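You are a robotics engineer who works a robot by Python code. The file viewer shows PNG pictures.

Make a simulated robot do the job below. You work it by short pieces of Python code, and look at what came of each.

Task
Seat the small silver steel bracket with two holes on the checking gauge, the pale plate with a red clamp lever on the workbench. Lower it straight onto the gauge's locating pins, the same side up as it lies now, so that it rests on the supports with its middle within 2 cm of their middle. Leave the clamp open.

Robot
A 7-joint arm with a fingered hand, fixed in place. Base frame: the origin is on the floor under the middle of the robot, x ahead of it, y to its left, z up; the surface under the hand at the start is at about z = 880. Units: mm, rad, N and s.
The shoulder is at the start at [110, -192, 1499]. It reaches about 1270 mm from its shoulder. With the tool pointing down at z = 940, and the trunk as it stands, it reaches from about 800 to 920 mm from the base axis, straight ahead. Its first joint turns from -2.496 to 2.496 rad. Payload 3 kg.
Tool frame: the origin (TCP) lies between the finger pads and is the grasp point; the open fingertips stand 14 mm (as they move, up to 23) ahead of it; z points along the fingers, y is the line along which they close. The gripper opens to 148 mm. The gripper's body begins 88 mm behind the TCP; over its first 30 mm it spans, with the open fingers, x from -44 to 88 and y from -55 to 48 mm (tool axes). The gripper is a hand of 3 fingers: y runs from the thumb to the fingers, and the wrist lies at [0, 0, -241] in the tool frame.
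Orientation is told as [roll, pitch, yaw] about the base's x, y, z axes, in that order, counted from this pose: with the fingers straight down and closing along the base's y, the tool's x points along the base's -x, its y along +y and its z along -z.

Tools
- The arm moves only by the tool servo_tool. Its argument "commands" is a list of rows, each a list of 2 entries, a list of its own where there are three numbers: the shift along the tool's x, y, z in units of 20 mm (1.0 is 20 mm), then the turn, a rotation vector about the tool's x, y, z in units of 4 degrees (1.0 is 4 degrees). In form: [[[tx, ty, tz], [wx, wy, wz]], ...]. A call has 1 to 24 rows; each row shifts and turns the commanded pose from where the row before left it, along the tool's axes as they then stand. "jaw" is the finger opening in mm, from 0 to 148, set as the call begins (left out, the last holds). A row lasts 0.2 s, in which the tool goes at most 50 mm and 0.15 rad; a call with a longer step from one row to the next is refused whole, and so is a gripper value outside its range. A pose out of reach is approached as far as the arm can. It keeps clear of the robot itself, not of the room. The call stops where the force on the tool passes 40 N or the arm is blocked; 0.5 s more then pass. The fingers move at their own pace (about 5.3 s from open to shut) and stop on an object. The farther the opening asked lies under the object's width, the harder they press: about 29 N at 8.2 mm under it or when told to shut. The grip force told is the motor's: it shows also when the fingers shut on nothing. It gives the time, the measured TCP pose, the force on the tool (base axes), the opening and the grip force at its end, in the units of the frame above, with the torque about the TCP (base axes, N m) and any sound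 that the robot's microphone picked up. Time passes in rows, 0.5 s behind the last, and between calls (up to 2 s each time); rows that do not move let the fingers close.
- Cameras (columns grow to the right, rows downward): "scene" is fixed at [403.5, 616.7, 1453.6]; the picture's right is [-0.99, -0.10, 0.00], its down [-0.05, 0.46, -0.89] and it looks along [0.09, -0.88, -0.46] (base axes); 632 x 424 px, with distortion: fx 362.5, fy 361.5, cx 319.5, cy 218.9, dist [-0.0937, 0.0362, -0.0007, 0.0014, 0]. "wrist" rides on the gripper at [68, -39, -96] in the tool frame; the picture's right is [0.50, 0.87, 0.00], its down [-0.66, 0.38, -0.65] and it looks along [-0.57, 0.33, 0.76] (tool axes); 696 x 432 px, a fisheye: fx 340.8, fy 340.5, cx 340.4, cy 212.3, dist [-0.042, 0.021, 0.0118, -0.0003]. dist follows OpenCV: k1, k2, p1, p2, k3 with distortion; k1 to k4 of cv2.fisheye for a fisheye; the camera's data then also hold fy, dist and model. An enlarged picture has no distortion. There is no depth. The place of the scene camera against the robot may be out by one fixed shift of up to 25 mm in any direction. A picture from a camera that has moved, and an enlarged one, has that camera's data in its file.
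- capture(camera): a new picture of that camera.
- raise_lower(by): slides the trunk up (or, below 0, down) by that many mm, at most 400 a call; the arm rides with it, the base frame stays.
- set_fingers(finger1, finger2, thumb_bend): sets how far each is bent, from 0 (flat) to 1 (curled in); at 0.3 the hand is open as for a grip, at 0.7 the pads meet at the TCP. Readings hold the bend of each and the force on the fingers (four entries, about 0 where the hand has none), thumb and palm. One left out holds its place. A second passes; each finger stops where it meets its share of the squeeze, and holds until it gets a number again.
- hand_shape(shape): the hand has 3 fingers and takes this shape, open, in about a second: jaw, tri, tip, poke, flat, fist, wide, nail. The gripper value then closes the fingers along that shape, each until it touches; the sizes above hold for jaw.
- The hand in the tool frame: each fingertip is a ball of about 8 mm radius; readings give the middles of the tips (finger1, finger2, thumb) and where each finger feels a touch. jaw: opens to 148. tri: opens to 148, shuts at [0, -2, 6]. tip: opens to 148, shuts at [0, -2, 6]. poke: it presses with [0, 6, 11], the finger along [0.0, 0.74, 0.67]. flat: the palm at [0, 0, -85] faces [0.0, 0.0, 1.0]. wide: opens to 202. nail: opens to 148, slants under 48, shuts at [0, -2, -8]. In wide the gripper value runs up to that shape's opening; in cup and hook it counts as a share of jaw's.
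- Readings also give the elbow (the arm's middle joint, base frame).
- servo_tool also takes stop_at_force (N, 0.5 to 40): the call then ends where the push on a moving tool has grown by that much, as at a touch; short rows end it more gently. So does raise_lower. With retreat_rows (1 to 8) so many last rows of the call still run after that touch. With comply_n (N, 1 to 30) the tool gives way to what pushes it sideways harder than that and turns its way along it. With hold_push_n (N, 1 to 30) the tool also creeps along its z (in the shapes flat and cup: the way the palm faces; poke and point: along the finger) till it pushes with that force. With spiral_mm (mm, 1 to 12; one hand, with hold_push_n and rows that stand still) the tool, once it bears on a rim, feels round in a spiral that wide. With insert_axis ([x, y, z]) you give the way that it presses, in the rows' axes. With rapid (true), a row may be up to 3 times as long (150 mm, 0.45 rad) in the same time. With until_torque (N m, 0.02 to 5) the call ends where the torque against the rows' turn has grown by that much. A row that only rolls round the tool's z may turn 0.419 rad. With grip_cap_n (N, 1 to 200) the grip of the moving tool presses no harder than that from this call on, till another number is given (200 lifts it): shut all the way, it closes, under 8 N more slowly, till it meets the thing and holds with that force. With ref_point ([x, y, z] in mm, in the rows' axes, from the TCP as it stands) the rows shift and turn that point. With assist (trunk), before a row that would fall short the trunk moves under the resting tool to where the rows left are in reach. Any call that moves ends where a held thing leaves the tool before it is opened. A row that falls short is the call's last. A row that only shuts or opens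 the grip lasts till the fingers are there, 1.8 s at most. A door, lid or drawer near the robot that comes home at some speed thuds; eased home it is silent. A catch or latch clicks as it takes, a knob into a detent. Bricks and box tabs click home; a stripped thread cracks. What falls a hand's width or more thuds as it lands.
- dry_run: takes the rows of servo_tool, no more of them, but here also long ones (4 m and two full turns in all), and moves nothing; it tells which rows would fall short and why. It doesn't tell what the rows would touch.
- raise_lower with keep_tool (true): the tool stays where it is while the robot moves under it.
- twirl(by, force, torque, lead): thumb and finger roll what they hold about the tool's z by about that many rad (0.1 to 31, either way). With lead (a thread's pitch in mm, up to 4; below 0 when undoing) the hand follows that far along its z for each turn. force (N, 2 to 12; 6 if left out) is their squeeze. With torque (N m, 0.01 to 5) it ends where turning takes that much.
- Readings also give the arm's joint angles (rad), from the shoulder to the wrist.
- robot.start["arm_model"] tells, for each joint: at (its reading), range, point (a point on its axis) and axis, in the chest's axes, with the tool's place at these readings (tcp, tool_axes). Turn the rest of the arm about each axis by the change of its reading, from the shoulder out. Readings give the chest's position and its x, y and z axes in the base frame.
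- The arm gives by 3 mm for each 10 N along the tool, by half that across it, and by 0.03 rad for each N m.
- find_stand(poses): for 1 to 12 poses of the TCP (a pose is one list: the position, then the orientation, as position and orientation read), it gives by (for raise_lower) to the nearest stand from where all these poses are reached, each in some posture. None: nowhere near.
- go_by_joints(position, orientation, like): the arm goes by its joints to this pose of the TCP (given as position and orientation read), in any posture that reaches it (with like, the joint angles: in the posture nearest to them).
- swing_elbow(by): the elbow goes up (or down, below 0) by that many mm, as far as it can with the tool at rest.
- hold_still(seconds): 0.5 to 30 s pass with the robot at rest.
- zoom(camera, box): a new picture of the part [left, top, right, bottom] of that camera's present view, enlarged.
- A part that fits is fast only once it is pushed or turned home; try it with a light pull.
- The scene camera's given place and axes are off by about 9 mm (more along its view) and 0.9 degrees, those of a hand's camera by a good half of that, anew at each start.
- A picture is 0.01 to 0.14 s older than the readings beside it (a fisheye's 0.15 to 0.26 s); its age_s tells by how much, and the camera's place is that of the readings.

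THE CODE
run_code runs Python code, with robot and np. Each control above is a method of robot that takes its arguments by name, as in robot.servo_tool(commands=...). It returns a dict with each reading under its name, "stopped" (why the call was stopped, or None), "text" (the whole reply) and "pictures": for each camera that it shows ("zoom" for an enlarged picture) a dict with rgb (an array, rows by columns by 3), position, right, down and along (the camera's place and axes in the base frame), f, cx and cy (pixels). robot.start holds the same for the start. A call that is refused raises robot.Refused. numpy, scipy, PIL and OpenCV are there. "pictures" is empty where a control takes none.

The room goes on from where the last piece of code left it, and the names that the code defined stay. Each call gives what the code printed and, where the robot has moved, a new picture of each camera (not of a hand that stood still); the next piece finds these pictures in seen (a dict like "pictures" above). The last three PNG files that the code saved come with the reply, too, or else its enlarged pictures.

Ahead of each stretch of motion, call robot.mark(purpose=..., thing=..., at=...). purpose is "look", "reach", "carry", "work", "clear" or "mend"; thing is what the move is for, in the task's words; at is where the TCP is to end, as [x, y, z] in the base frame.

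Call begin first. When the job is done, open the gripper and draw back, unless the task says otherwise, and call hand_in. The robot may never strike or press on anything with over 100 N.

Request:
begin()

```text
The code runs in /workdir/runs/start0.
clock: 0.0
position: [857.7, -291.7, 1211.4]
orientation: [0.002, -0.001, 0.001]
force: [0.4, 0.4, 0.2]
torque: [0.01, 0.03, 0.02]
gripper_width: 147.8
grasp_force: 0.0
shape: jaw
bend: [0.3, 0.3, 0.3]
finger forces: [0.0, 0.1, 0.1, 0.1, 0.0, 0.0]
fingertips: [[71.3, 41.4, 5.7], [-71.2, 41.0, 5.8], [0.2, -81.6, 6.4]]
joint angles: [0.92, 0.627, -0.497, 0.086, 0.293, -0.689, -1.375]
elbow: [602.4, -344.0, 1465.3]
trunk travel left (down, up): [-617.0, 273.0]
chest position: [2.7, -1.9, 1413.9]
chest axes: [[1.0, -0.0002, -0.0021], [0.0002, 1.0, 0.002], [0.0021, -0.002, 1.0]]
at 0 s; pictures: scene, wrist
```

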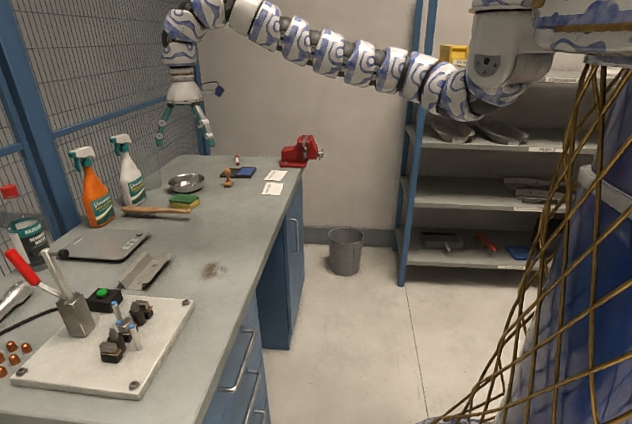

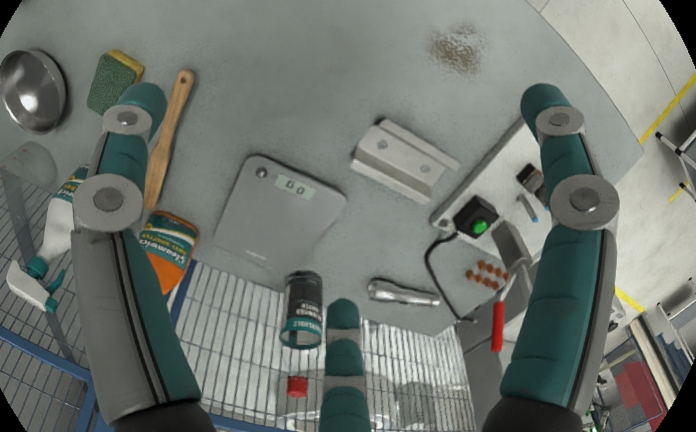

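```python
import numpy as np, cv2, json
from PIL import Image
print(robot.start.keys())
for k,v in robot.start['pictures'].items():
    print(k,{a:b for a,b in v.items() if a!='rgb'})
print(robot.start['arm_model'])
z1=robot.zoom(camera='scene',box=[0,230,210,410])
z2=robot.zoom(camera='scene',box=[100,235,190,305])
z3=robot.zoom(camera='wrist',box=[335,100,475,220])
for i,z in enumerate([z1,z2,z3]):
    p=z['pictures']['zoom']; print({a:b for a,b in p.items() if a!='rgb'}, p['rgb'].shape)
    Image.fromarray(p['rgb']).save(f'z{i}.png')
```

```text
dict_keys(['stopped', 'text', 'clock', 'position', 'orientation', 'force', 'torque', 'gripper_width', 'grasp_force', 'shape', 'bend', 'finger forces', 'fingertips', 'joint angles', 'elbow', 'trunk travel left (down, up)', 'chest position', 'chest axes', 'pictures', 'arm_model'])
scene {'position': array([ 403.5,  616.7, 1453.6]), 'right': array([-0.9945, -0.1048,  0.    ]), 'down': array([-0.0485,  0.4608, -0.8862]), 'along': array([ 0.0928, -0.8813, -0.4633]), 'f': 362.5, 'cx': 319.5, 'cy': 218.9, 'fy': 361.5, 'dist': array([-0.0937,  0.0362, -0.0007,  0.0014,  0.    ]), 'model': 'radial', 'age_s': 0.026}
wrist {'position': array([ 789.5, -331.6, 1307.4]), 'right': array([-0.4999,  0.8661,  0.0028]), 'down': array([0.6567, 0.3769, 0.6532]), 'along': array([ 0.5647,  0.3283, -0.7572]), 'f': 340.8, 'cx': 340.4, 'cy': 212.3, 'fy': 340.5, 'dist': array([-0.042 ,  0.021 ,  0.0118, -0.0003]), 'model': 'fisheye', 'age_s': 0.227}
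{'at': [0.91996, 0.62692, -0.49742, 0.08552, 0.29391, -0.68871, -1.37497], 'range': [[-2.46091, 2.46091], [-0.41888, 0.64577], [-0.62832, 0.62832], [-0.29671, 0.64577], [-2.86234, 2.86234], [-0.68068, 0.68068], [-3.00197, 3.00197]], 'point': [[106.8, -189.1, 85.7], [181.2, -286.7, -88.2], [297.6, -376.8, -42.1], [598.2, -336.8, 49.2], [666.7, -323.1, 87.2], [851.5, -286.6, 43.2], [851.7, -286.8, -16.8]], 'axis': [[0.0021, -0.002, -1.0], [-2.3867, -1.8176, -0.0015], [0.3738, -0.4892, -1.9029], [0.2005, -3.8595, 1.0316], [0.8615, 0.1724, 0.4776], [0.583, -2.9428, 0.0107], [0.0034, -0.003, -1.0]], 'slides': [False, False, False, False, False, False, False], 'tcp': [852.3, -287.4, -197.5], 'tool_axes': [[-1.0, 0.0002, -0.0034], [0.0002, 1.0, -0.003], [0.0034, -0.003, -1.0]]}
{'position': array([ 403.5,  616.7, 1453.6]), 'right': array([-0.9945, -0.1048,  0.    ]), 'down': array([-0.0485,  0.4608, -0.8862]), 'along': array([ 0.0928, -0.8813, -0.4633]), 'f': 788.2, 'cx': 767.7, 'cy': -24.5, 'age_s': 0.026} (421, 632, 3)
{'position': array([ 403.5,  616.7, 1453.6]), 'right': array([-0.9945, -0.1048,  0.    ]), 'down': array([-0.0485,  0.4608, -0.8862]), 'along': array([ 0.0928, -0.8813, -0.4633]), 'f': 2081.0, 'cx': 1348.0, 'cy': -94.3, 'age_s': 0.026} (421, 632, 3)
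{'position': array([ 789.5, -331.6, 1307.4]), 'right': array([-0.4999,  0.8661,  0.0028]), 'down': array([0.6567, 0.3769, 0.6532]), 'along': array([ 0.5647,  0.3283, -0.7572]), 'f': 1528.8, 'cx': 25.2, 'cy': 609.4, 'age_s': 0.227} (696, 696, 3)
at 0 s; pictures: z0.png, z1.png, z2.png
```

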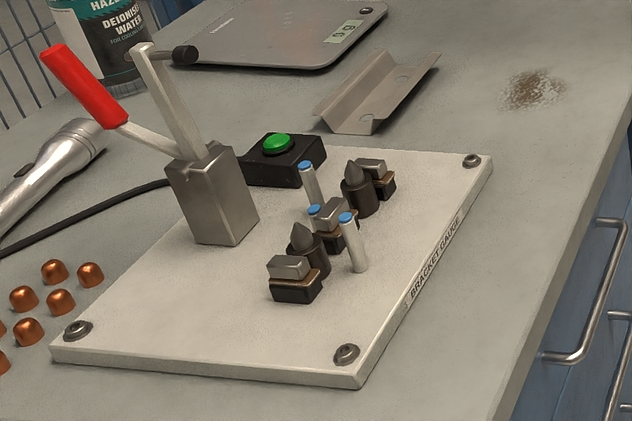

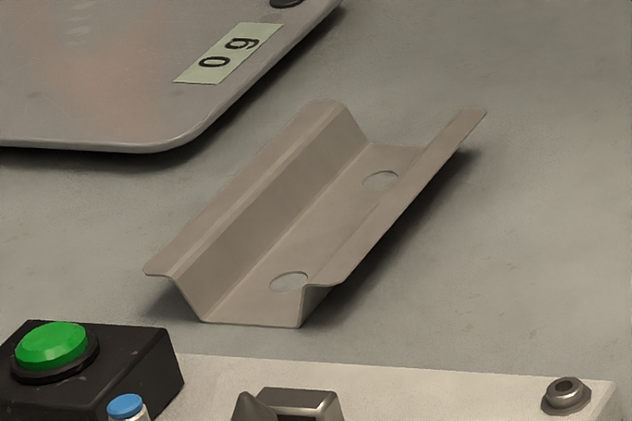

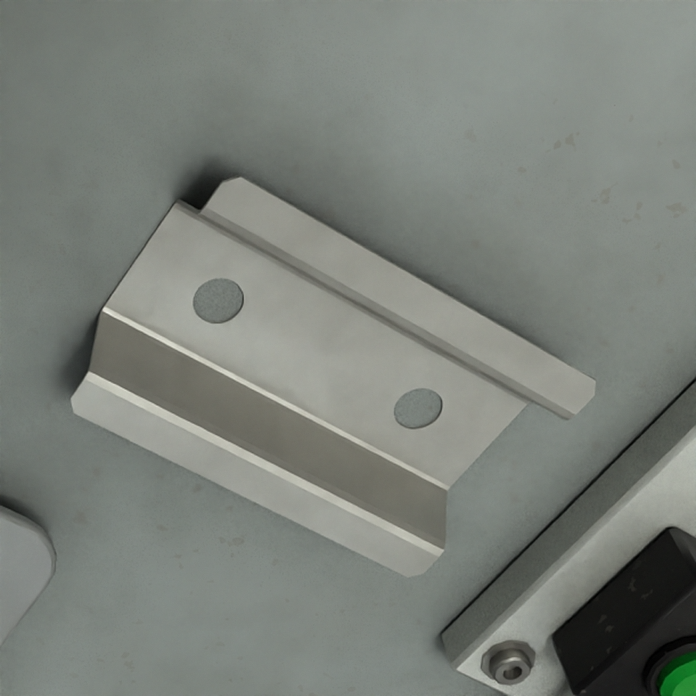

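```python
P={}
P['s_br']=z2['pictures']['zoom'];P['w_br']=z3['pictures']['zoom'];P['s_all']=z1['pictures']['zoom']
def zm(name,cam,box):
    p=robot.zoom(camera=cam,box=box)['pictures']['zoom'];P[name]=p
    Image.fromarray(p['rgb']).save(name+'.png');print(name,p['rgb'].shape,p['f'],p['cx'],p['cy']);return p
zm('s_g','scene',[80,290,180,370])
zm('w_g','wrist',[430,110,570,260])
zm('s_g2','scene',[0,235,130,345])
```

```text
s_g (421, 632, 3) 1756.6 1271.8 -352.3
w_g (696, 696, 3) 1203.9 -326.1 472.9
s_g2 (421, 632, 3) 1291.6 1258.2 -59.6
at 0 s; pictures: s_g.png, w_g.png, s_g2.png
```

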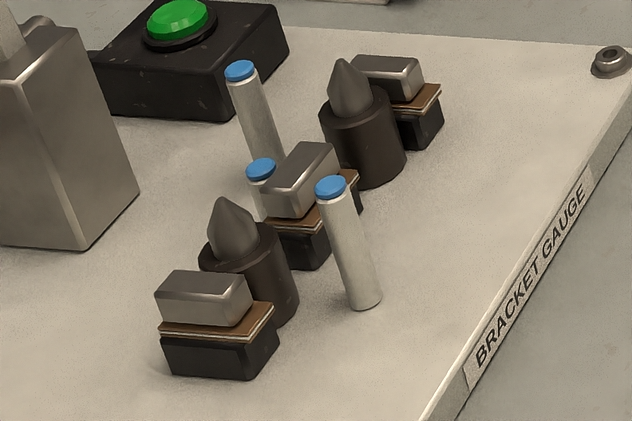

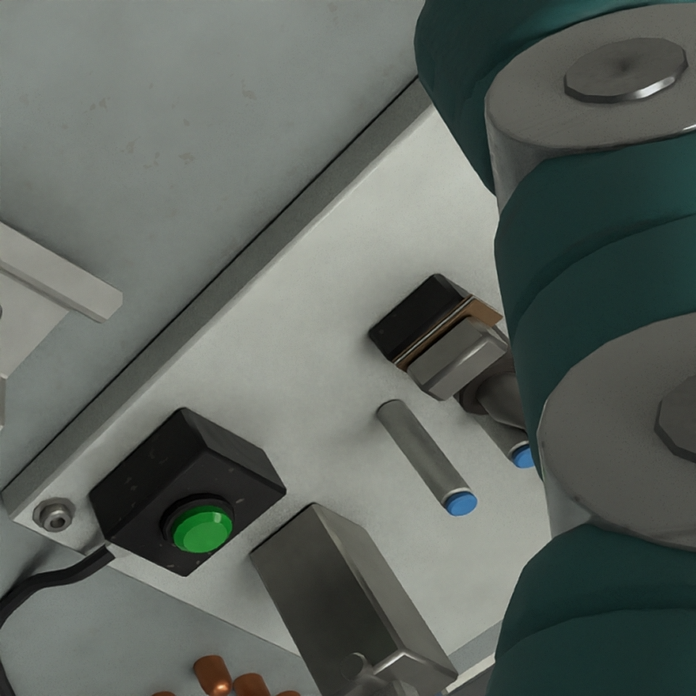

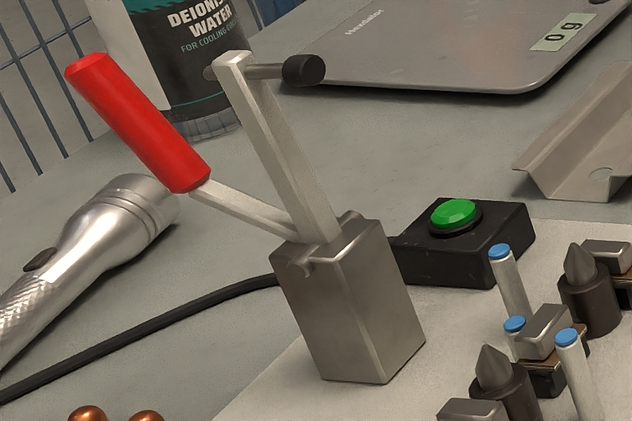

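```python
def ray(p,uv):
    u,v=uv
    if p.get('model')=='fisheye':
        K=np.array([[p['f'],0,p['cx']],[0,p['fy'],p['cy']],[0,0,1.]])
        x,y=cv2.fisheye.undistortPoints(np.array([[[u,v]]],float),K,np.array(p['dist'],float))[0,0]
    elif p.get('model')=='radial':
        K=np.array([[p['f'],0,p['cx']],[0,p['fy'],p['cy']],[0,0,1.]])
        x,y=cv2.undistortPoints(np.array([[[u,v]]],float),K,np.array(p['dist'],float))[0,0]
    else:
        x,y=(u-p['cx'])/p['f'],(v-p['cy'])/p['f']
    d=np.array(p['right'])*x+np.array(p['down'])*y+np.array(p['along'])
    return np.array(p['position'],float),d/np.linalg.norm(d)
def onz(p,uv,z):
    o,d=ray(p,uv);return o+d*(z-o[2])/d[2]
def tri(obs):
    A=np.zeros((3,3));b=np.zeros(3);R=[ray(p,uv) for p,uv in obs]
    for o,d in R:
        M=np.eye(3)-np.outer(d,d);A+=M;b+=M@o
    X=np.linalg.solve(A,b)
    return X,[np.linalg.norm(np.cross(X-o,d)) for o,d in R]
np.set_printoptions(precision=1,suppress=True)
C={'holeA':[('s_br',(380,181)),('w_br',(218,301))],
'holeB':[('s_br',(289,281)),('w_br',(418,408))],
'green':[('s_g2',(452,213)),('w_g',(202,529))],
'blue1':[('s_g',(239,70)),('w_g',(461,503))],
'floorB_far':[('s_br',(202,321)),('w_br',(449,487))],
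'floorB_near':[('s_br',(298,327)),('w_br',(530,402))],
'floorA_far':[('s_br',(368,143)),('w_br',(104,308))],
'flangeB_far':[('s_br',(143,270)),('w_br',(415,577))],
'flangeA_near':[('s_br',(487,110)),('w_br',(235,178))],
}
for k,v in C.items():
    X,e=tri([(P[a],b) for a,b in v]);print(k,X,np.array(e), 'z880:',[onz(P[a],b,881) for a,b in v])
```

```text
holeA [ 962.4 -158.   872.6] [7.4 7.4] z880: [array([ 945. , -144.3,  881. ]), array([ 966.7, -158.1,  881. ])]
holeB [961.6 -78.1 874.5] [7.4 7.4] z880: [array([945.8, -67.8, 881. ]), array([966.5, -78. , 881. ])]
green [976.5  37.9 932.6] [6.7 6.7] z880: [array([1022.7,  -16. ,  881. ]), array([1010.5,   94.9,  881. ])]
blue1 [903.4  92.2 955.6] [7.2 7.2] z880: [array([967.2,  16.5, 881. ]), array([936.2, 190. , 881. ])]
floorB_far [982.6 -47.4 874.6] [6.4 6.4] z880: [array([967.7, -37.7, 881. ]), array([986.5, -47.8, 881. ])]
floorB_near [940.4 -47.8 874.7] [8. 8.] z880: [array([924.5, -38.2, 881. ]), array([946.2, -47.4, 881. ])]
floorA_far [ 983.5 -187.8  872.9] [6.4 6.4] z880: [array([ 967.2, -174.1,  881. ]), array([ 986.6, -187.8,  881. ])]
flangeB_far [1005.4  -49.8  899.6] [7.5 7.5] z880: [array([1014.7,  -68.4,  881. ]), array([1023.8,  -32.1,  881. ])]
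flangeA_near [ 917.4 -186.3  897.6] [7.4 7.4] z880: [array([ 923.2, -208.1,  881. ]), array([ 930.3, -177.2,  881. ])]
at 0 s; pictures: none, as the robot has not moved
```

```python
zm('s_hand','scene',[135,60,245,160])
w0=robot.capture(camera='wrist')['pictures']['wrist'];P['w0']=w0
Image.fromarray(w0['rgb']).resize((1392,864),Image.LANCZOS).save('w0.png')
s0=robot.capture(camera='scene')['pictures']['scene'];P['s0']=s0
zm('s_pins','scene',[95,295,160,365])
off=np.array([21,-11,0.])
for n,uv,z in [('pin1tip',(342,59),950),('pin2tip',(221,197),950),('blue1',(239,70),960),('blue3',(331,186),960),('sup1',(386,65),935),('sup2',(300,165),935),('sup3',(200,284),935),('blue3base',(365,298),900)]:
    print(n,onz(P['s_g'],uv,z)+off)
for yaw in (-np.pi/2,np.pi/2):
    s=1 if yaw<0 else -1
    poses=[[966+17*s,-118,905,0,0,yaw],[966+17*s,-118,1020,0,0,yaw],[875+17*s,130,1020,0,0,yaw],[875+17*s,130,950,0,0,yaw]]
    print(yaw,robot.find_stand(poses=poses)['text'])
```

```text
s_hand (421, 632, 3) 1440.4 846.6 657.6
s_pins (421, 632, 3) 2022.0 1428.7 -435.9
pin1tip [880.8  66.7 950. ]
pin2tip [881.9 146.9 950. ]
blue1 [910.4  88.3 960. ]
blue3 [834.6 146.3 960. ]
sup1 [873.   52.3 935. ]
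sup2 [874.7 113.3 935. ]
sup3 [875.5 175.6 935. ]
blue3base [836.  146.4 900. ]
-1.5707963267948966 by: None
1.5707963267948966 by: -100.0
at 0 s; pictures: scene, wrist, s_hand.png, w0.png, s_pins.png
```

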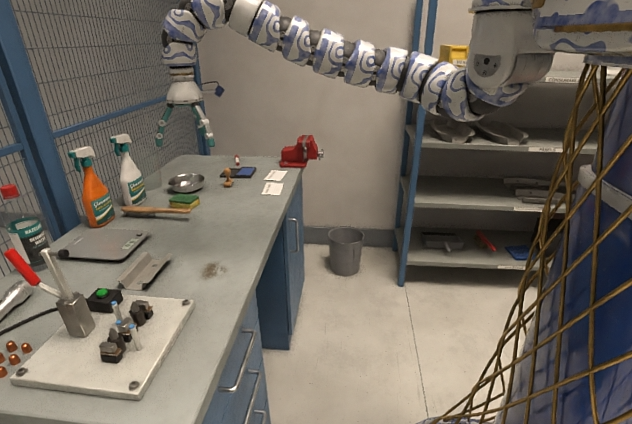

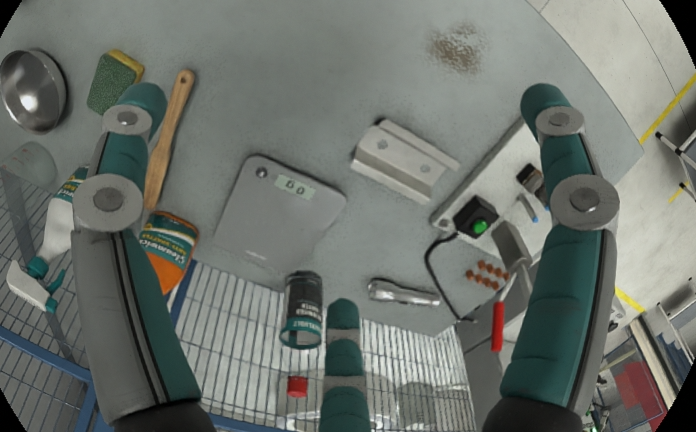

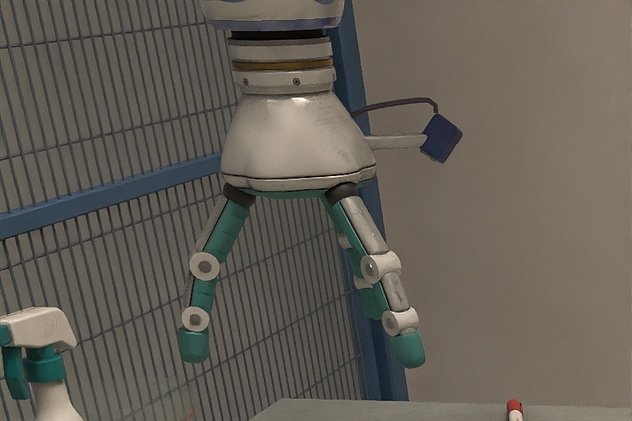

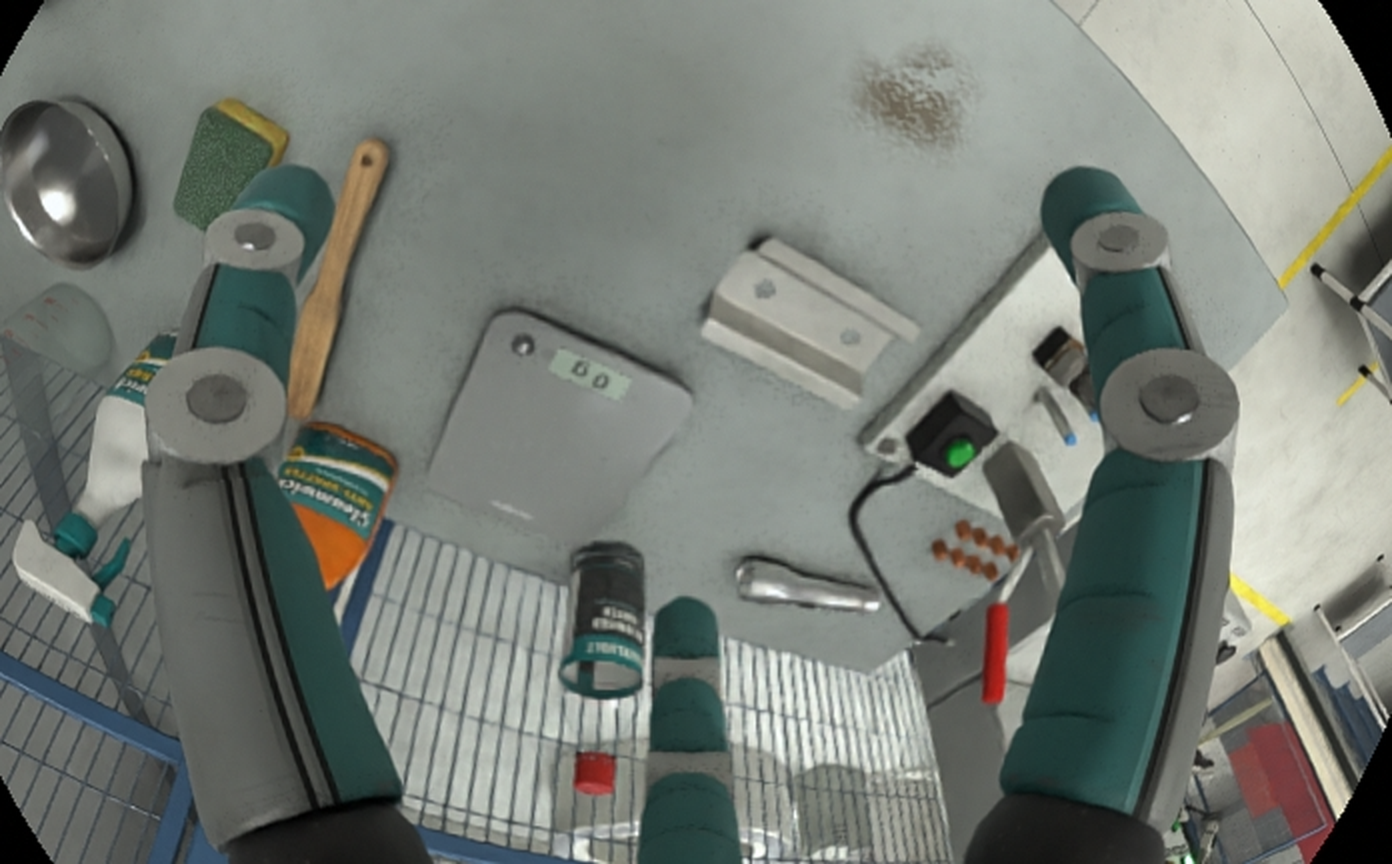

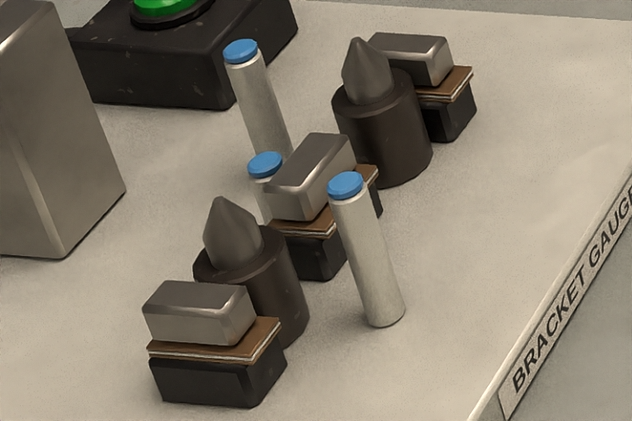

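```python
from scipy.spatial.transform import Rotation as Ro, Slerp
R0=np.diag([-1.,1,-1])
def RM(o): return Ro.from_euler('xyz',o).as_matrix()@R0
def rows_from(poses):
    rows=[]
    for (p0,Ra),(p1,Rb) in zip(poses[:-1],poses[1:]):
        t=Ra.T@(np.array(p1)-np.array(p0))/20
        w=np.degrees(Ro.from_matrix(Ra.T@Rb).as_rotvec())/4
        rows.append([t.tolist(),w.tolist()])
    return rows
def line(p0,Ra,p1,Rb,n,ease=True):
    s=np.linspace(0,1,n+1)
    if ease: s=0.5*s+0.5*(3*s**2-2*s**3)
    sl=Slerp([0,1],Ro.from_matrix([Ra,Rb]))
    return [(np.array(p0)*(1-a)+np.array(p1)*a,sl(min(a,1)).as_matrix()) for a in s]
def ony(p,uv,y):
    o,d=ray(p,uv);return o+d*(y-o[1])/d[1]
print('clamp base corners',[onz(P['s_g2'],uv,897)+off for uv in [(385,384),(425,342),(322,379)]])
print('clamp pad',ony(P['s_g2'],(324,70),125)+off,'arm top',ony(P['s_g2'],(232,57),125)+off,'red',ony(P['s_g2'],(87,62),125)+off)
print('plate',[onz(P['s_all'],uv,897)+off for uv in [(49,346),(357,376),(493,157)]], [onz(P['s_all'],uv,880)+off for uv in [(53,360),(358,389)]])
print('scale',[onz(P['w0'],uv,895) for uv in [(345,197),(255,156),(300,280)]])
st=robot.start
for dz in (100,150,200,250,300):
    p0=np.array(st['position']);Ra=RM(st['orientation']);Rb=RM([0,0,np.pi/2])
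    way=[(p0,Ra),([949,-118,1000+dz],Rb),([949,-118,905+dz],Rb),([949,-118,980+dz],Rb),([900,0,1020+dz],Rb),([856,114,1010+dz],Rb),([856,114,955+dz],Rb),([856,114,1080+dz],Rb)]
    print(dz,robot.dry_run(commands=rows_from(way))['text'])
```

```text
clamp base corners [array([967.2, 132.8, 897. ]), array([966.3, 100.7, 897. ]), array([1005.1,  133.1,  897. ])]
clamp pad [ 947.3  114.  1096. ] arm top [ 995.6  114.  1100.4] red [1079.8  114.  1091.7]
plate [array([1042.4,  245.7,  897. ]), array([781.7, 244.7, 897. ]), array([781.7, -10.4, 897. ])] [array([1046.3,  246.1,  880. ]), array([785.6, 244.1, 880. ])]
scale [array([1066.6, -162.2,  895. ]), array([1065.5, -313. ,  895. ]), array([1290. , -133.6,  895. ])]
100 every row is in reach
fingertips at the last pose, as now bent (base frame): [[814.0, 44.0, 1175.0], [814.0, 186.0, 1174.0], [937.0, 115.0, 1174.0]]
150 every row is in reach
fingertips at the last pose, as now bent (base frame): [[814.0, 44.0, 1225.0], [814.0, 186.0, 1224.0], [937.0, 115.0, 1224.0]]
200 would fall short: row 1, 3, 7 (row 1: joint 2, 7 at its end (1 is at the shoulder); short by 7.0 mm and 0.052 rad; the last pose is in reach with the trunk moved by 50.0 mm; with assist the robot looks for a place from which the rows are in reach)
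fingertips at the last pose, as now bent (base frame): [[814.0, 44.0, 1275.0], [814.0, 186.0, 1274.0], [937.0, 115.0, 1274.0]]
250 would fall short: row 1, 2, 3, 4, 7 (row 1: joint 2, 6 at its end (1 is at the shoulder); short by 25.0 mm and 0.192 rad; the last pose is in reach with the trunk moved by 100.0 mm; with assist the robot looks for a place from which the rows are in reach)
fingertips at the last pose, as now bent (base frame): [[814.0, 44.0, 1325.0], [814.0, 186.0, 1324.0], [937.0, 115.0, 1324.0]]
300 would fall short: row 1, 2, 3, 4, 5, 6, 7 (row 1: joint 2, 6 at its end (1 is at the shoulder); short by 78.0 mm and 0.576 rad; the last pose is in reach with the trunk moved by 150.0 mm; with assist the robot looks for a place from which the rows are in reach)
fingertips at the last pose, as now bent (base frame): [[814.0, 44.0, 1375.0], [814.0, 186.0, 1374.0], [937.0, 115.0, 1374.0]]
at 0 s; pictures: scene, wrist
```

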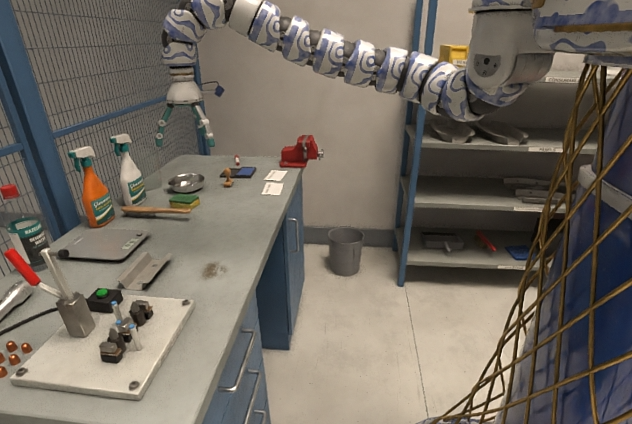

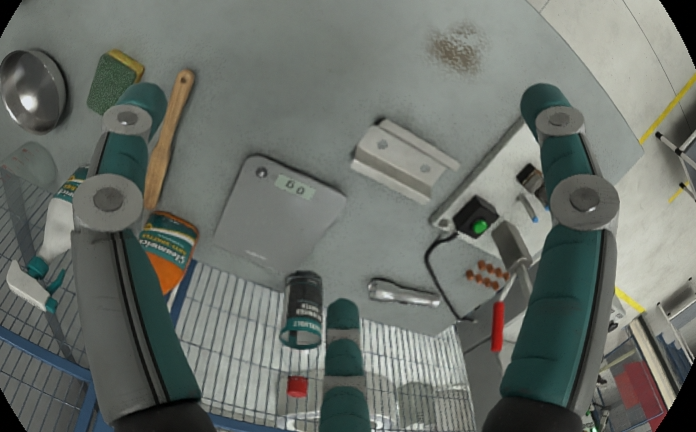

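```python
LOG={}
LOG['v0']=robot.start
robot.mark(purpose='reach',thing='small silver steel bracket',at=[949,-118,906])
r=robot.raise_lower(by=-130);print(r['text']);LOG['v1']=r
c=robot.capture(camera='wrist');P['w1']=c['pictures']['wrist'];print(c['text'])
```

```text
clock: 2.0
position: [857.1, -292.0, 1082.7]
orientation: [0.002, 0.001, 0.001]
force: [0.0, -0.4, -0.8]
torque: [0.01, 0.0, 0.01]
gripper_width: 147.8
grasp_force: 0.0
shape: jaw
bend: [0.3, 0.3, 0.3]
finger forces: [0.0, 0.0, 0.0, 0.0, 0.1, 0.1]
fingertips: [[71.3, 41.4, 5.7], [-71.2, 41.0, 5.8], [0.2, -81.6, 6.4]]
joint angles: [0.918, 0.628, -0.496, 0.084, 0.298, -0.688, -1.377]
elbow: [602.2, -341.9, 1331.4]
trunk travel left (down, up): [-487.0, 403.0]
chest position: [3.1, -2.6, 1282.7]
chest axes: [[1.0, 0.0, -0.0021], [0.0, 1.0, 0.002], [0.0021, -0.002, 1.0]]
taken
at 2 s; pictures: scene, wrist
```

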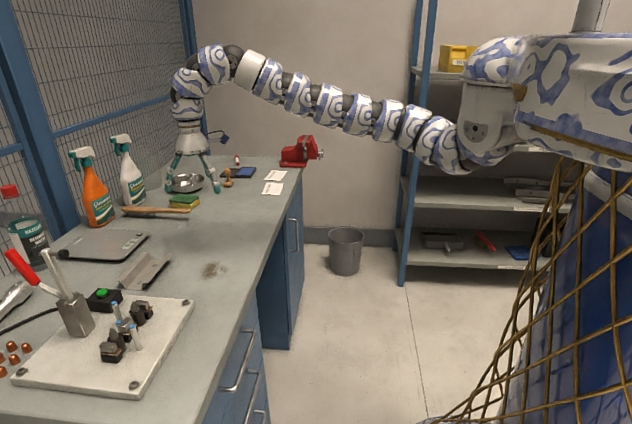

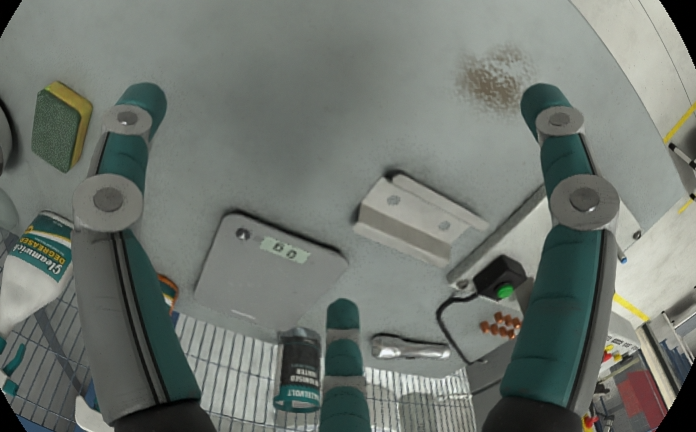

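```python
zm('w1_br','wrist',[345,160,535,310])
def cur(r): return np.array(r['position'],float),RM(r['orientation'])
p0,Ra=cur(r);Rb=RM([0,0,np.pi/2])
rows=rows_from(line(p0,Ra,[949,-118,985],Rb,16))
d=robot.dry_run(commands=rows)['text'];print(d)
if d.startswith('every'):
    robot.mark(purpose='reach',thing='small silver steel bracket',at=[949,-118,906])
    r=robot.servo_tool(commands=rows);print(r['text']);LOG['v2']=r
```

```text
w1_br (696, 696, 3) 1051.2 -14.2 262.4
every row is in reach
fingertips at the last pose, as now bent (base frame): [[907.0, -188.0, 979.0], [908.0, -46.0, 978.0], [1031.0, -117.0, 979.0]]
clock: 6.7
position: [948.4, -118.5, 985.6]
orientation: [-0.003, 0.003, 1.564]
force: [0.3, 0.2, -0.6]
torque: [-0.01, -0.01, 0.0]
gripper_width: 147.8
grasp_force: 0.2
shape: jaw
bend: [0.3, 0.3, 0.3]
finger forces: [0.0, 0.1, 0.1, 0.0, 0.0, 0.0]
fingertips: [[71.3, 41.4, 5.7], [-71.2, 41.0, 5.8], [0.2, -81.6, 6.4]]
joint angles: [0.168, 0.592, -0.175, 0.012, 0.066, -0.602, -2.944]
elbow: [686.9, -163.9, 1283.6]
joints allow a turn about the tool's z of: [6.109, 0.0]
trunk travel left (down, up): [-487.0, 403.0]
chest position: [3.7, -0.8, 1283.9]
chest axes: [[1.0, 0.0001, -0.0025], [-0.0001, 1.0, 0.0012], [0.0025, -0.0012, 1.0]]
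at 7 s; pictures: scene, wrist, w1_br.png
```

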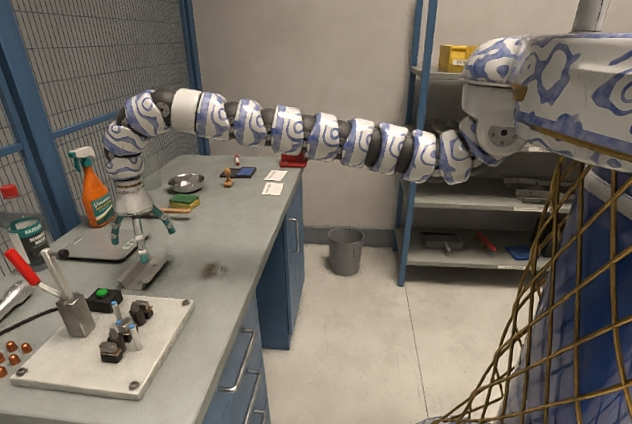

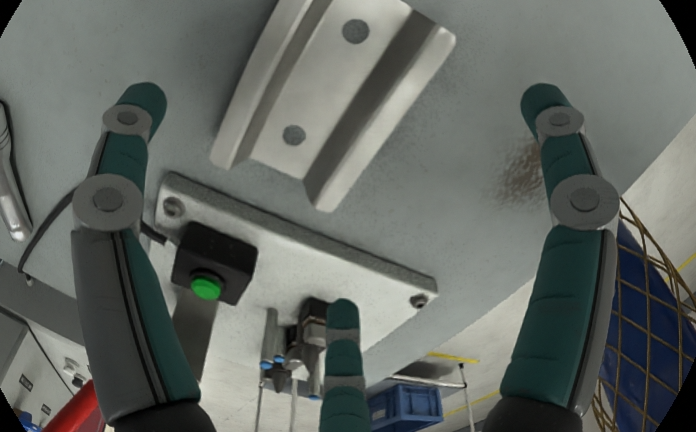

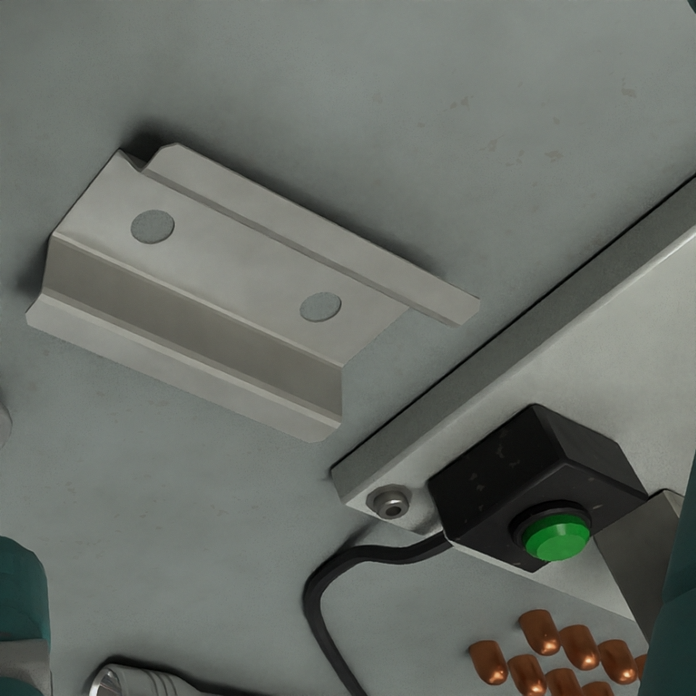

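```python
P['w2']=seen['wrist'];P['s2']=seen['scene']
zm('w2_br','wrist',[205,0,465,220])
zm('w2_g','wrist',[245,290,355,405])
zm('w2_pl','wrist',[150,165,450,330])
```

```text
w2_br (696, 696, 3) 727.2 364.5 625.0
w2_g (696, 696, 3) 1604.4 573.3 -373.6
w2_pl (696, 696, 3) 682.9 456.0 261.1
at 7 s; pictures: w2_br.png, w2_g.png, w2_pl.png
```

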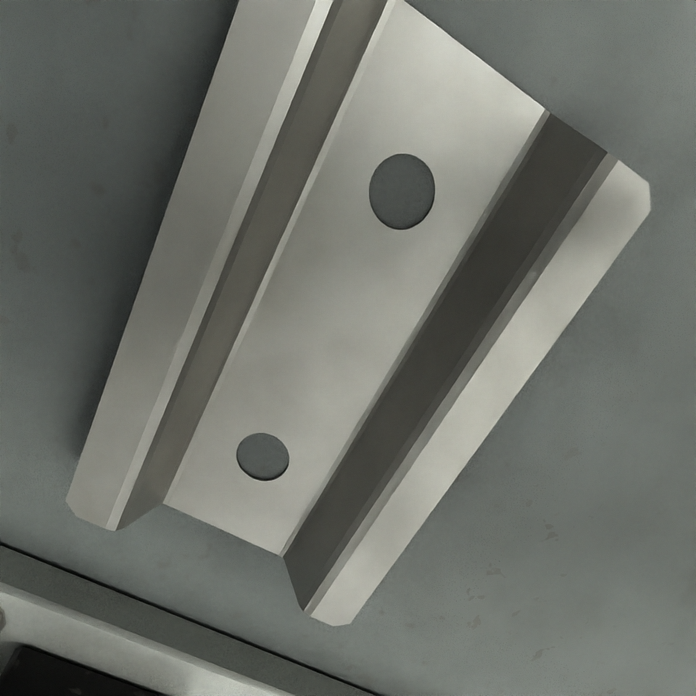

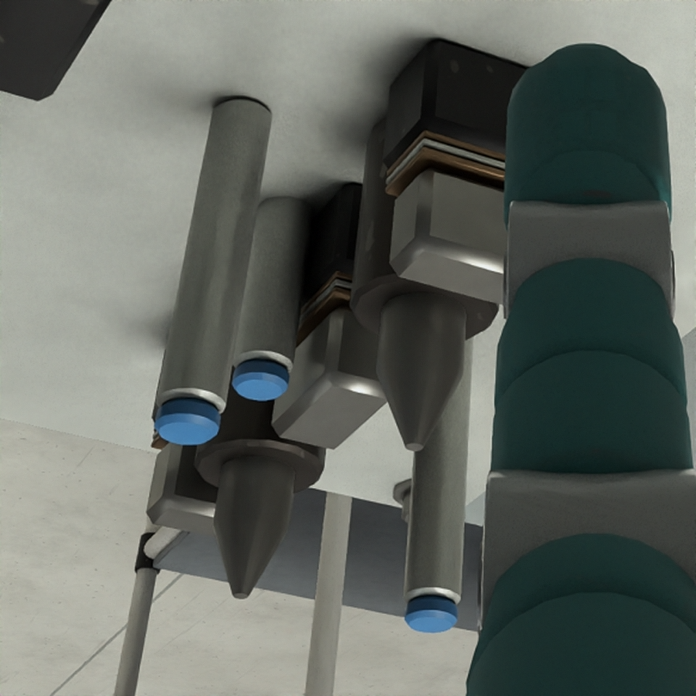

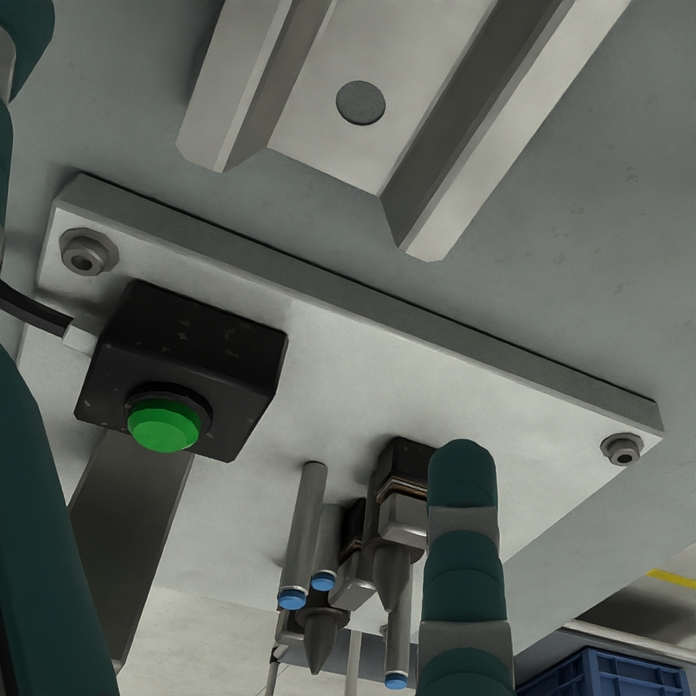

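```python
from scipy.optimize import least_squares
OBS={'holeA':[('s_br',(380,181)),('w_br',(218,301)),('w1_br',(152.5,227)),('w2_br',(402,191.5))],
'holeB':[('s_br',(289,281)),('w_br',(418,408)),('w1_br',(320.5,306)),('w2_br',(262.5,457))],
'green':[('s_g2',(452,211)),('w_g',(203,531)),('w1_br',(558,541)),('w2_pl',(162,430))],
'blue1':[('s_pins',(240,49)),('w_g',(461,504)),('w2_g',(187,429))],
'blue2':[('s_pins',(264,162)),('w2_g',(260,386))],
'blue3':[('s_pins',(345,182)),('w2_g',(431,620))],
'pin1':[('s_pins',(357,39)),('w2_g',(415,446))],
'pin2':[('s_pins',(219,198)),('w2_g',(240,595))],
'floorB_far':[('s_br',(202,321)),('w_br',(449,488)),('w1_br',(343,367)),('w2_br',(163,503))],
'floorA_far':[('s_br',(368,143)),('w_br',(103,310)),('w1_br',(50,236))],
'flA_near_out':[('w_br',(241,177)),('w1_br',(177,143)),('w2_br',(650,210))],
'flA_near_in':[('w_br',(223,181)),('w1_br',(161,147)),('w2_br',(649,183))],
'flB_near_out':[('w_br',(595,380)),('w1_br',(479,298)),('w2_br',(350,624))],
'flB_far_out':[('w_br',(406,577)),('w1_br',(306,442)),('w2_br',(66,501))],
'flB_far_in':[('w_br',(424,573)),('w1_br',(322,441)),('w2_br',(75,517))],
'screw_far':[('w_br',(511,671)),('w1_br',(393,510)),('w2_pl',(81,263))],
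'screw_near':[('s_br',(565,386)),('w2_pl',(625,458))],
'plate_far_bot':[('w_br',(441,635)),('w1_br',(331,468)),('w2_pl',(81,172))],
}
def camM(p): return np.array([p['right'],p['down'],p['along']]).T
def adj(p,x,scene):
    M=camM(p);U,_,V=np.linalg.svd(M);M=U@V
    q=dict(p)
    q['position']=np.array(p['position'])+(x[:3] if scene else M@x[:3])
    M2=M@Ro.from_rotvec(x[3:6]/1000).as_matrix()
    q['right'],q['down'],q['along']=M2.T
    return q
def proj(p,X):
    c=camM(p).T@(np.array(X)-p['position'])
    return np.array([p['cx']+p['f']*c[0]/c[2],p['cy']+p['f']*c[1]/c[2]])
def bundle(OBS):
    names=list(OBS);X0=np.array([tri([(P[a],b) for a,b in OBS[n]])[0] for n in names])
    views=sorted({a.split('_')[0] for n in names for a,_ in OBS[n] if a[0]=='w'})
    nv=len(views)
    def cams(x):
        out={}
        for n in names:
            for a,_ in OBS[n]:
                if a in out: continue
                if a[0]=='s': out[a]=adj(P[a],x[:6],True)
                else:
                    i=views.index(a.split('_')[0]);out[a]=adj(P[a],x[6:12]+x[12+6*i:18+6*i],False)
        return out
    def res(x):
        cs=cams(x);X=x[12+6*nv:].reshape(-1,3);e=[]
        for n,Xi in zip(names,X):
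            for a,b in OBS[n]: e+=list((proj(cs[a],Xi)-b)/1.2)
        e+=list(x[:3]/15)+list(x[3:6]/12)+list(x[6:9]/3.5)+list(x[9:12]/6)
        for i in range(nv): e+=list(x[12+6*i:15+6*i]/0.5)+list(x[15+6*i:18+6*i]/1.5)
        return np.array(e)
    s=least_squares(res,np.r_[np.zeros(12+6*nv),X0.ravel()],loss='soft_l1')
    x=s.x;cov=np.linalg.inv(s.jac.T@s.jac);sd=np.sqrt(np.diag(cov))
    print('cost',s.cost,'scene',x[:6],'wrist',x[6:12],sd[6:12]);print(x[12:12+6*nv].reshape(-1,6))
    X=dict(zip(names,x[12+6*nv:].reshape(-1,3)));cs=cams(x)
    for n,sdi in zip(names,sd[12+6*nv:].reshape(-1,3)): print(n,X[n],sdi,np.array([np.linalg.norm(proj(cs[a],X[n])-b) for a,b in OBS[n]]))
    return x[:6],x[6:12],X
xs,xw,X=bundle(OBS)
print(np.linalg.norm(X['holeA']-X['holeB']),np.linalg.norm(X['pin1']-X['pin2']))
```

```text
cost 13.058284643313947 scene [25.3 -7.6 -8.2 12.1  5.8  0.1] wrist [-0.8 -0.4 -0.9  2.1 -0.  -3.8] [1.6 2.6 2.8 3.1 4.3 5.2]
[[-0.2  0.1  0.  -0.4 -0.7 -0.3]
 [ 0.2 -0.2 -0.   0.4  0.5  0.7]
 [-0.   0.   0.   0.2  0.2 -0.5]]
holeA [ 965.2 -161.   882.6] [1.2 1.1 4.1] [1.  0.8 0.8 0.3]
holeB [964.6 -81.8 883.1] [1.3 1.3 4.1] [0.8 0.2 0.7 0.9]
green [978.9  33.7 940.7] [1.8 1.9 3.9] [0.3 0.5 0.7 0.8]
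blue1 [907.   87.7 962.4] [1.8 2.  3.8] [0.2 0.6 0.3]
blue2 [885.3 117.2 938.9] [1.9 2.3 3.9] [0. 0.]
blue3 [831.8 146.2 962.7] [2.1 2.5 3.9] [0.2 0.2]
pin1 [869.6  77.  961.2] [1.7 2.1 3.8] [0. 0.]
pin2 [869.5 156.2 961.6] [2.1 2.5 3.9] [0.3 0.2]
floorB_far [985.1 -51.5 883.3] [1.5 1.5 4.1] [1.5 1.2 1.  1.1]
floorA_far [ 986.7 -190.5  882.7] [1.4 1.3 4.2] [0.4 1.8 1.7]
flA_near_out [ 920.5 -187.3  905.7] [1.  0.9 3.9] [0.2 0.3 0.1]
flA_near_in [ 924.2 -190.8  905.6] [1.  0.9 3.9] [0.3 0.3 0.1]
flB_near_out [919.8 -55.4 906.3] [1.2 1.3 3.9] [0.5 0.8 0.3]
flB_far_out [1008.7  -56.9  908.7] [1.7 1.8 4.2] [0.8 2.3 0.8]
flB_far_in [1005.2  -52.   907.8] [1.6 1.8 4.1] [0.7 0.6 0.2]
screw_far [1023.6    3.1  909.5] [1.9 2.2 4.2] [0.6 0.5 0.3]
screw_near [796.1   1.8 908.7] [1.5 1.8 3.9] [0.4 0.5]
plate_far_bot [1036.6  -11.5  884.5] [1.9 2.3 4.4] [2.5 0.9 0.4]
79.15306546917597 79.17303228359809
at 7 s; pictures: none, as the robot has not moved
```

```python
cmd_p=np.array([949,-118,985.]);cmd_R=Rb
p0,Ra=cur(r)
goal=np.array([947.5,-121,910.5])
rows=rows_from(line(p0,Rb,goal,Rb,6))
d=robot.dry_run(commands=rows)['text'];print(d)
robot.mark(purpose='reach',thing='small silver steel bracket',at=goal.tolist())
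r=robot.servo_tool(commands=rows);print(r['text']);LOG['v3']=r
zm('s3_br','scene',[95,225,200,305])
```

```text
every row is in reach
fingertips at the last pose, as now bent (base frame): [[907.0, -191.0, 904.0], [907.0, -49.0, 903.0], [1030.0, -120.0, 904.0]]
clock: 8.3
position: [947.6, -120.6, 907.8]
orientation: [0.001, 0.006, 1.565]
force: [0.5, -0.6, 0.2]
torque: [-0.05, -0.01, -0.01]
gripper_width: 147.9
grasp_force: 0.1
shape: jaw
bend: [0.29, 0.3, 0.3]
finger forces: [0.4, 0.0, 0.0, 0.0, 0.0, 0.0]
fingertips: [[72.4, 42.4, 5.6], [-71.2, 41.0, 5.8], [0.2, -81.6, 6.4]]
touch: [[71.3, 34.9, 8.1], -, -]
joint angles: [0.197, 0.56, -0.195, 0.005, 0.035, -0.565, -2.937]
elbow: [687.5, -170.3, 1235.8]
joints allow a turn about the tool's z of: [6.109, 0.0]
trunk travel left (down, up): [-487.0, 403.0]
chest position: [3.9, -0.9, 1283.8]
chest axes: [[1.0, 0.0, -0.0026], [0.0, 1.0, 0.0012], [0.0026, -0.0012, 1.0]]
s3_br (421, 632, 3) 1823.9 1208.4 -31.5
at 8 s; pictures: scene, wrist, s3_br.png
```

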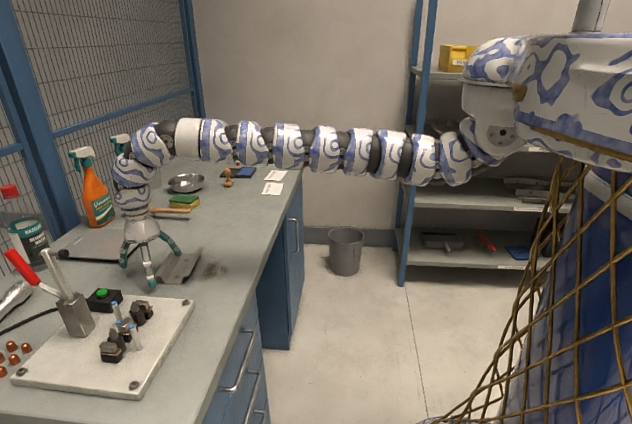

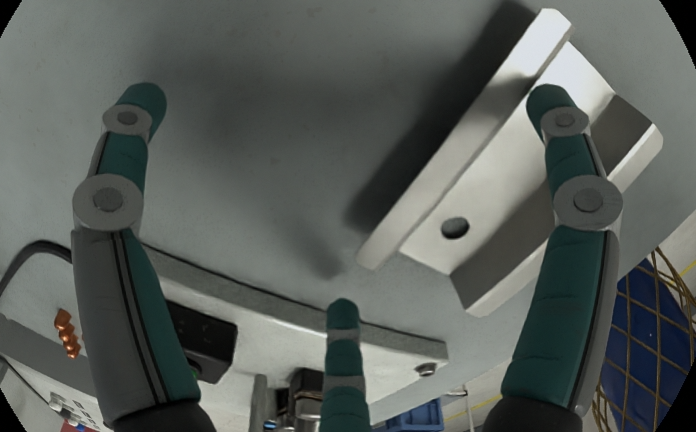

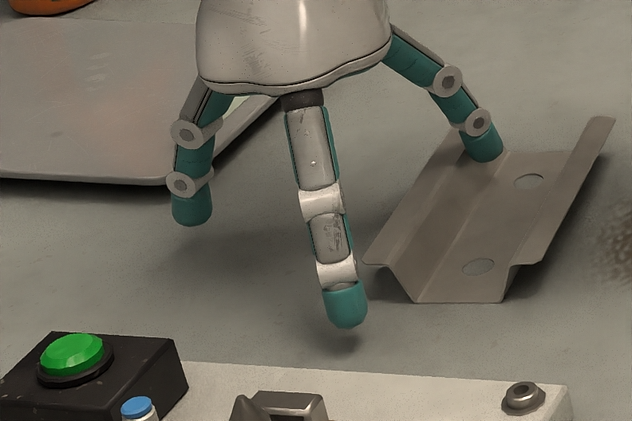

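```python
P['w3']=seen['wrist']
zm('w3_br','wrist',[345,150,545,325])
zm('w3_br2','wrist',[480,0,680,190])
zm('s3_br2','scene',[145,240,215,295])
```

```text
w3_br (696, 696, 3) 970.6 -13.1 256.6
w3_br2 (696, 696, 3) 335.5 -23.7 719.4
s3_br2 (421, 632, 3) 2680.3 1368.9 -158.3
at 8 s; pictures: w3_br.png, w3_br2.png, s3_br2.png
```

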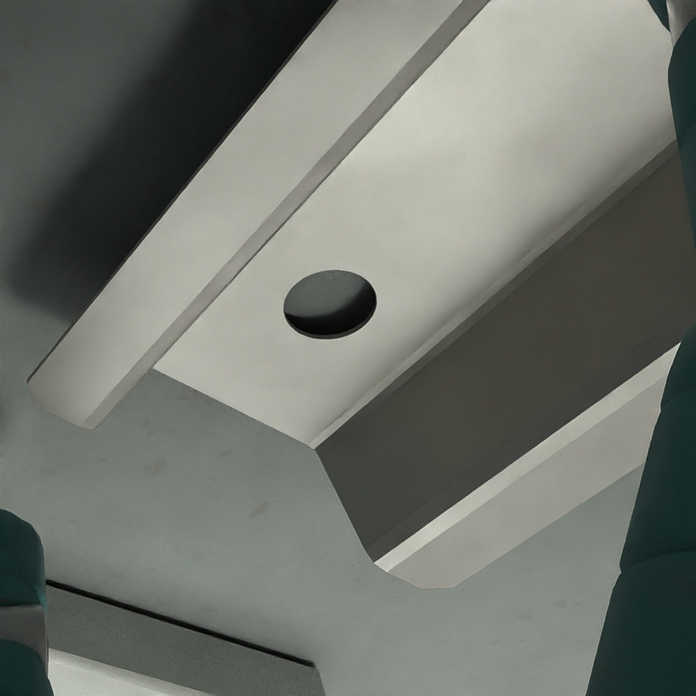

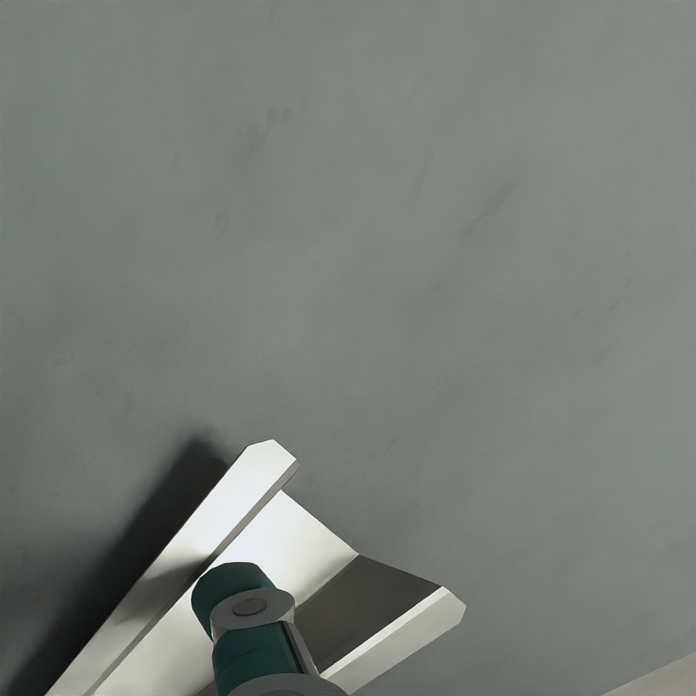

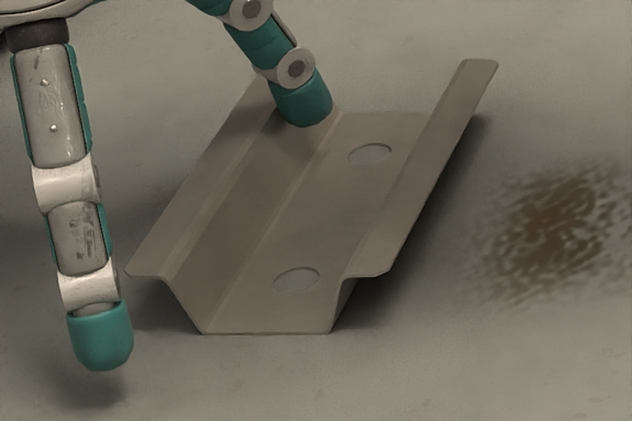

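```python
def cam(a): return adj(P[a],xs if a[0]=='s' else xw,a[0]=='s')
zf=882.8
hA=onz(cam('s3_br2'),(370,154),zf);hB=onz(cam('s3_br2'),(296,280),zf)
print(hA,hB,onz(cam('w3_br'),(330,304),zf))
print(tri([(cam('s3_br2'),(296,280)),(cam('w3_br'),(330,304))]))
fA=onz(cam('w3_br2'),(358,555),zf);fB=onz(cam('w3_br'),(313,447),zf);print('near floor corners',fA,fB)
a=onz(cam('w3_br2'),(247,446),906.5);b=onz(cam('w3_br'),(27,381),906.5);print('far flange',a,b)
c=onz(cam('w3_br2'),(460,623),906.5);d=onz(cam('w3_br'),(453,588),906.5);print('near flange',c,d)
for u,v in [(hA,hB),(fA,fB),(a,b),(c,d)]: print(np.degrees(np.arctan2(*(v-u)[1::-1])),(u+v)/2)
print((a+b+c+d)/4)
```

```text
[ 886.  -196.2  882.8] [ 877.7 -117.4  882.8] [ 878.  -118.6  882.8]
(array([ 877.9, -118.2,  882.4]), [np.float64(0.27418814502882616), np.float64(0.27418814502889505)])
near floor corners [ 858.9 -226.6  882.8] [853.7 -87.2 882.8]
far flange [ 932.  -218.6  906.5] [927.6 -97.4 906.5]
near flange [ 833.6 -225.4  906.5] [827.4 -88.  906.5]
96.03073813609116 [ 881.8 -156.8  882.8]
92.14723029308821 [ 856.3 -156.9  882.8]
92.08678953215465 [ 929.8 -158.   906.5]
92.57252655614525 [ 830.5 -156.7  906.5]
[ 880.1 -157.3  906.5]
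at 8 s; pictures: none, as the robot has not moved
```

```python
im=Image.fromarray(P['w3']['rgb']).crop((500,0,680,180)).resize((900,900),Image.BICUBIC);im.save('crop.png')
print(onz(cam('w3'),(614,93),zf),onz(cam('w3'),(542,9),906.5),onz(cam('w3'),(662,148),906.5))
for uv,z in [((201,333),zf),((329,333),zf),((342,112),zf),((124,269),906.5),((391,269),906.5),((499,63),906.5)]:
    print(onz(cam('s3_br2'),uv,z))
```

```text
[ 860.1 -226.2  882.8] [ 932.  -218.5  906.5] [ 833.8 -225.4  906.5]
[896.1 -85.2 882.8]
[852.8 -89.6 882.8]
[ 909.3 -223.1  882.8]
[919.2 -86.7 906.5]
[829.7 -96.  906.5]
[ 844.7 -227.3  906.5]
at 8 s; pictures: crop.png
```

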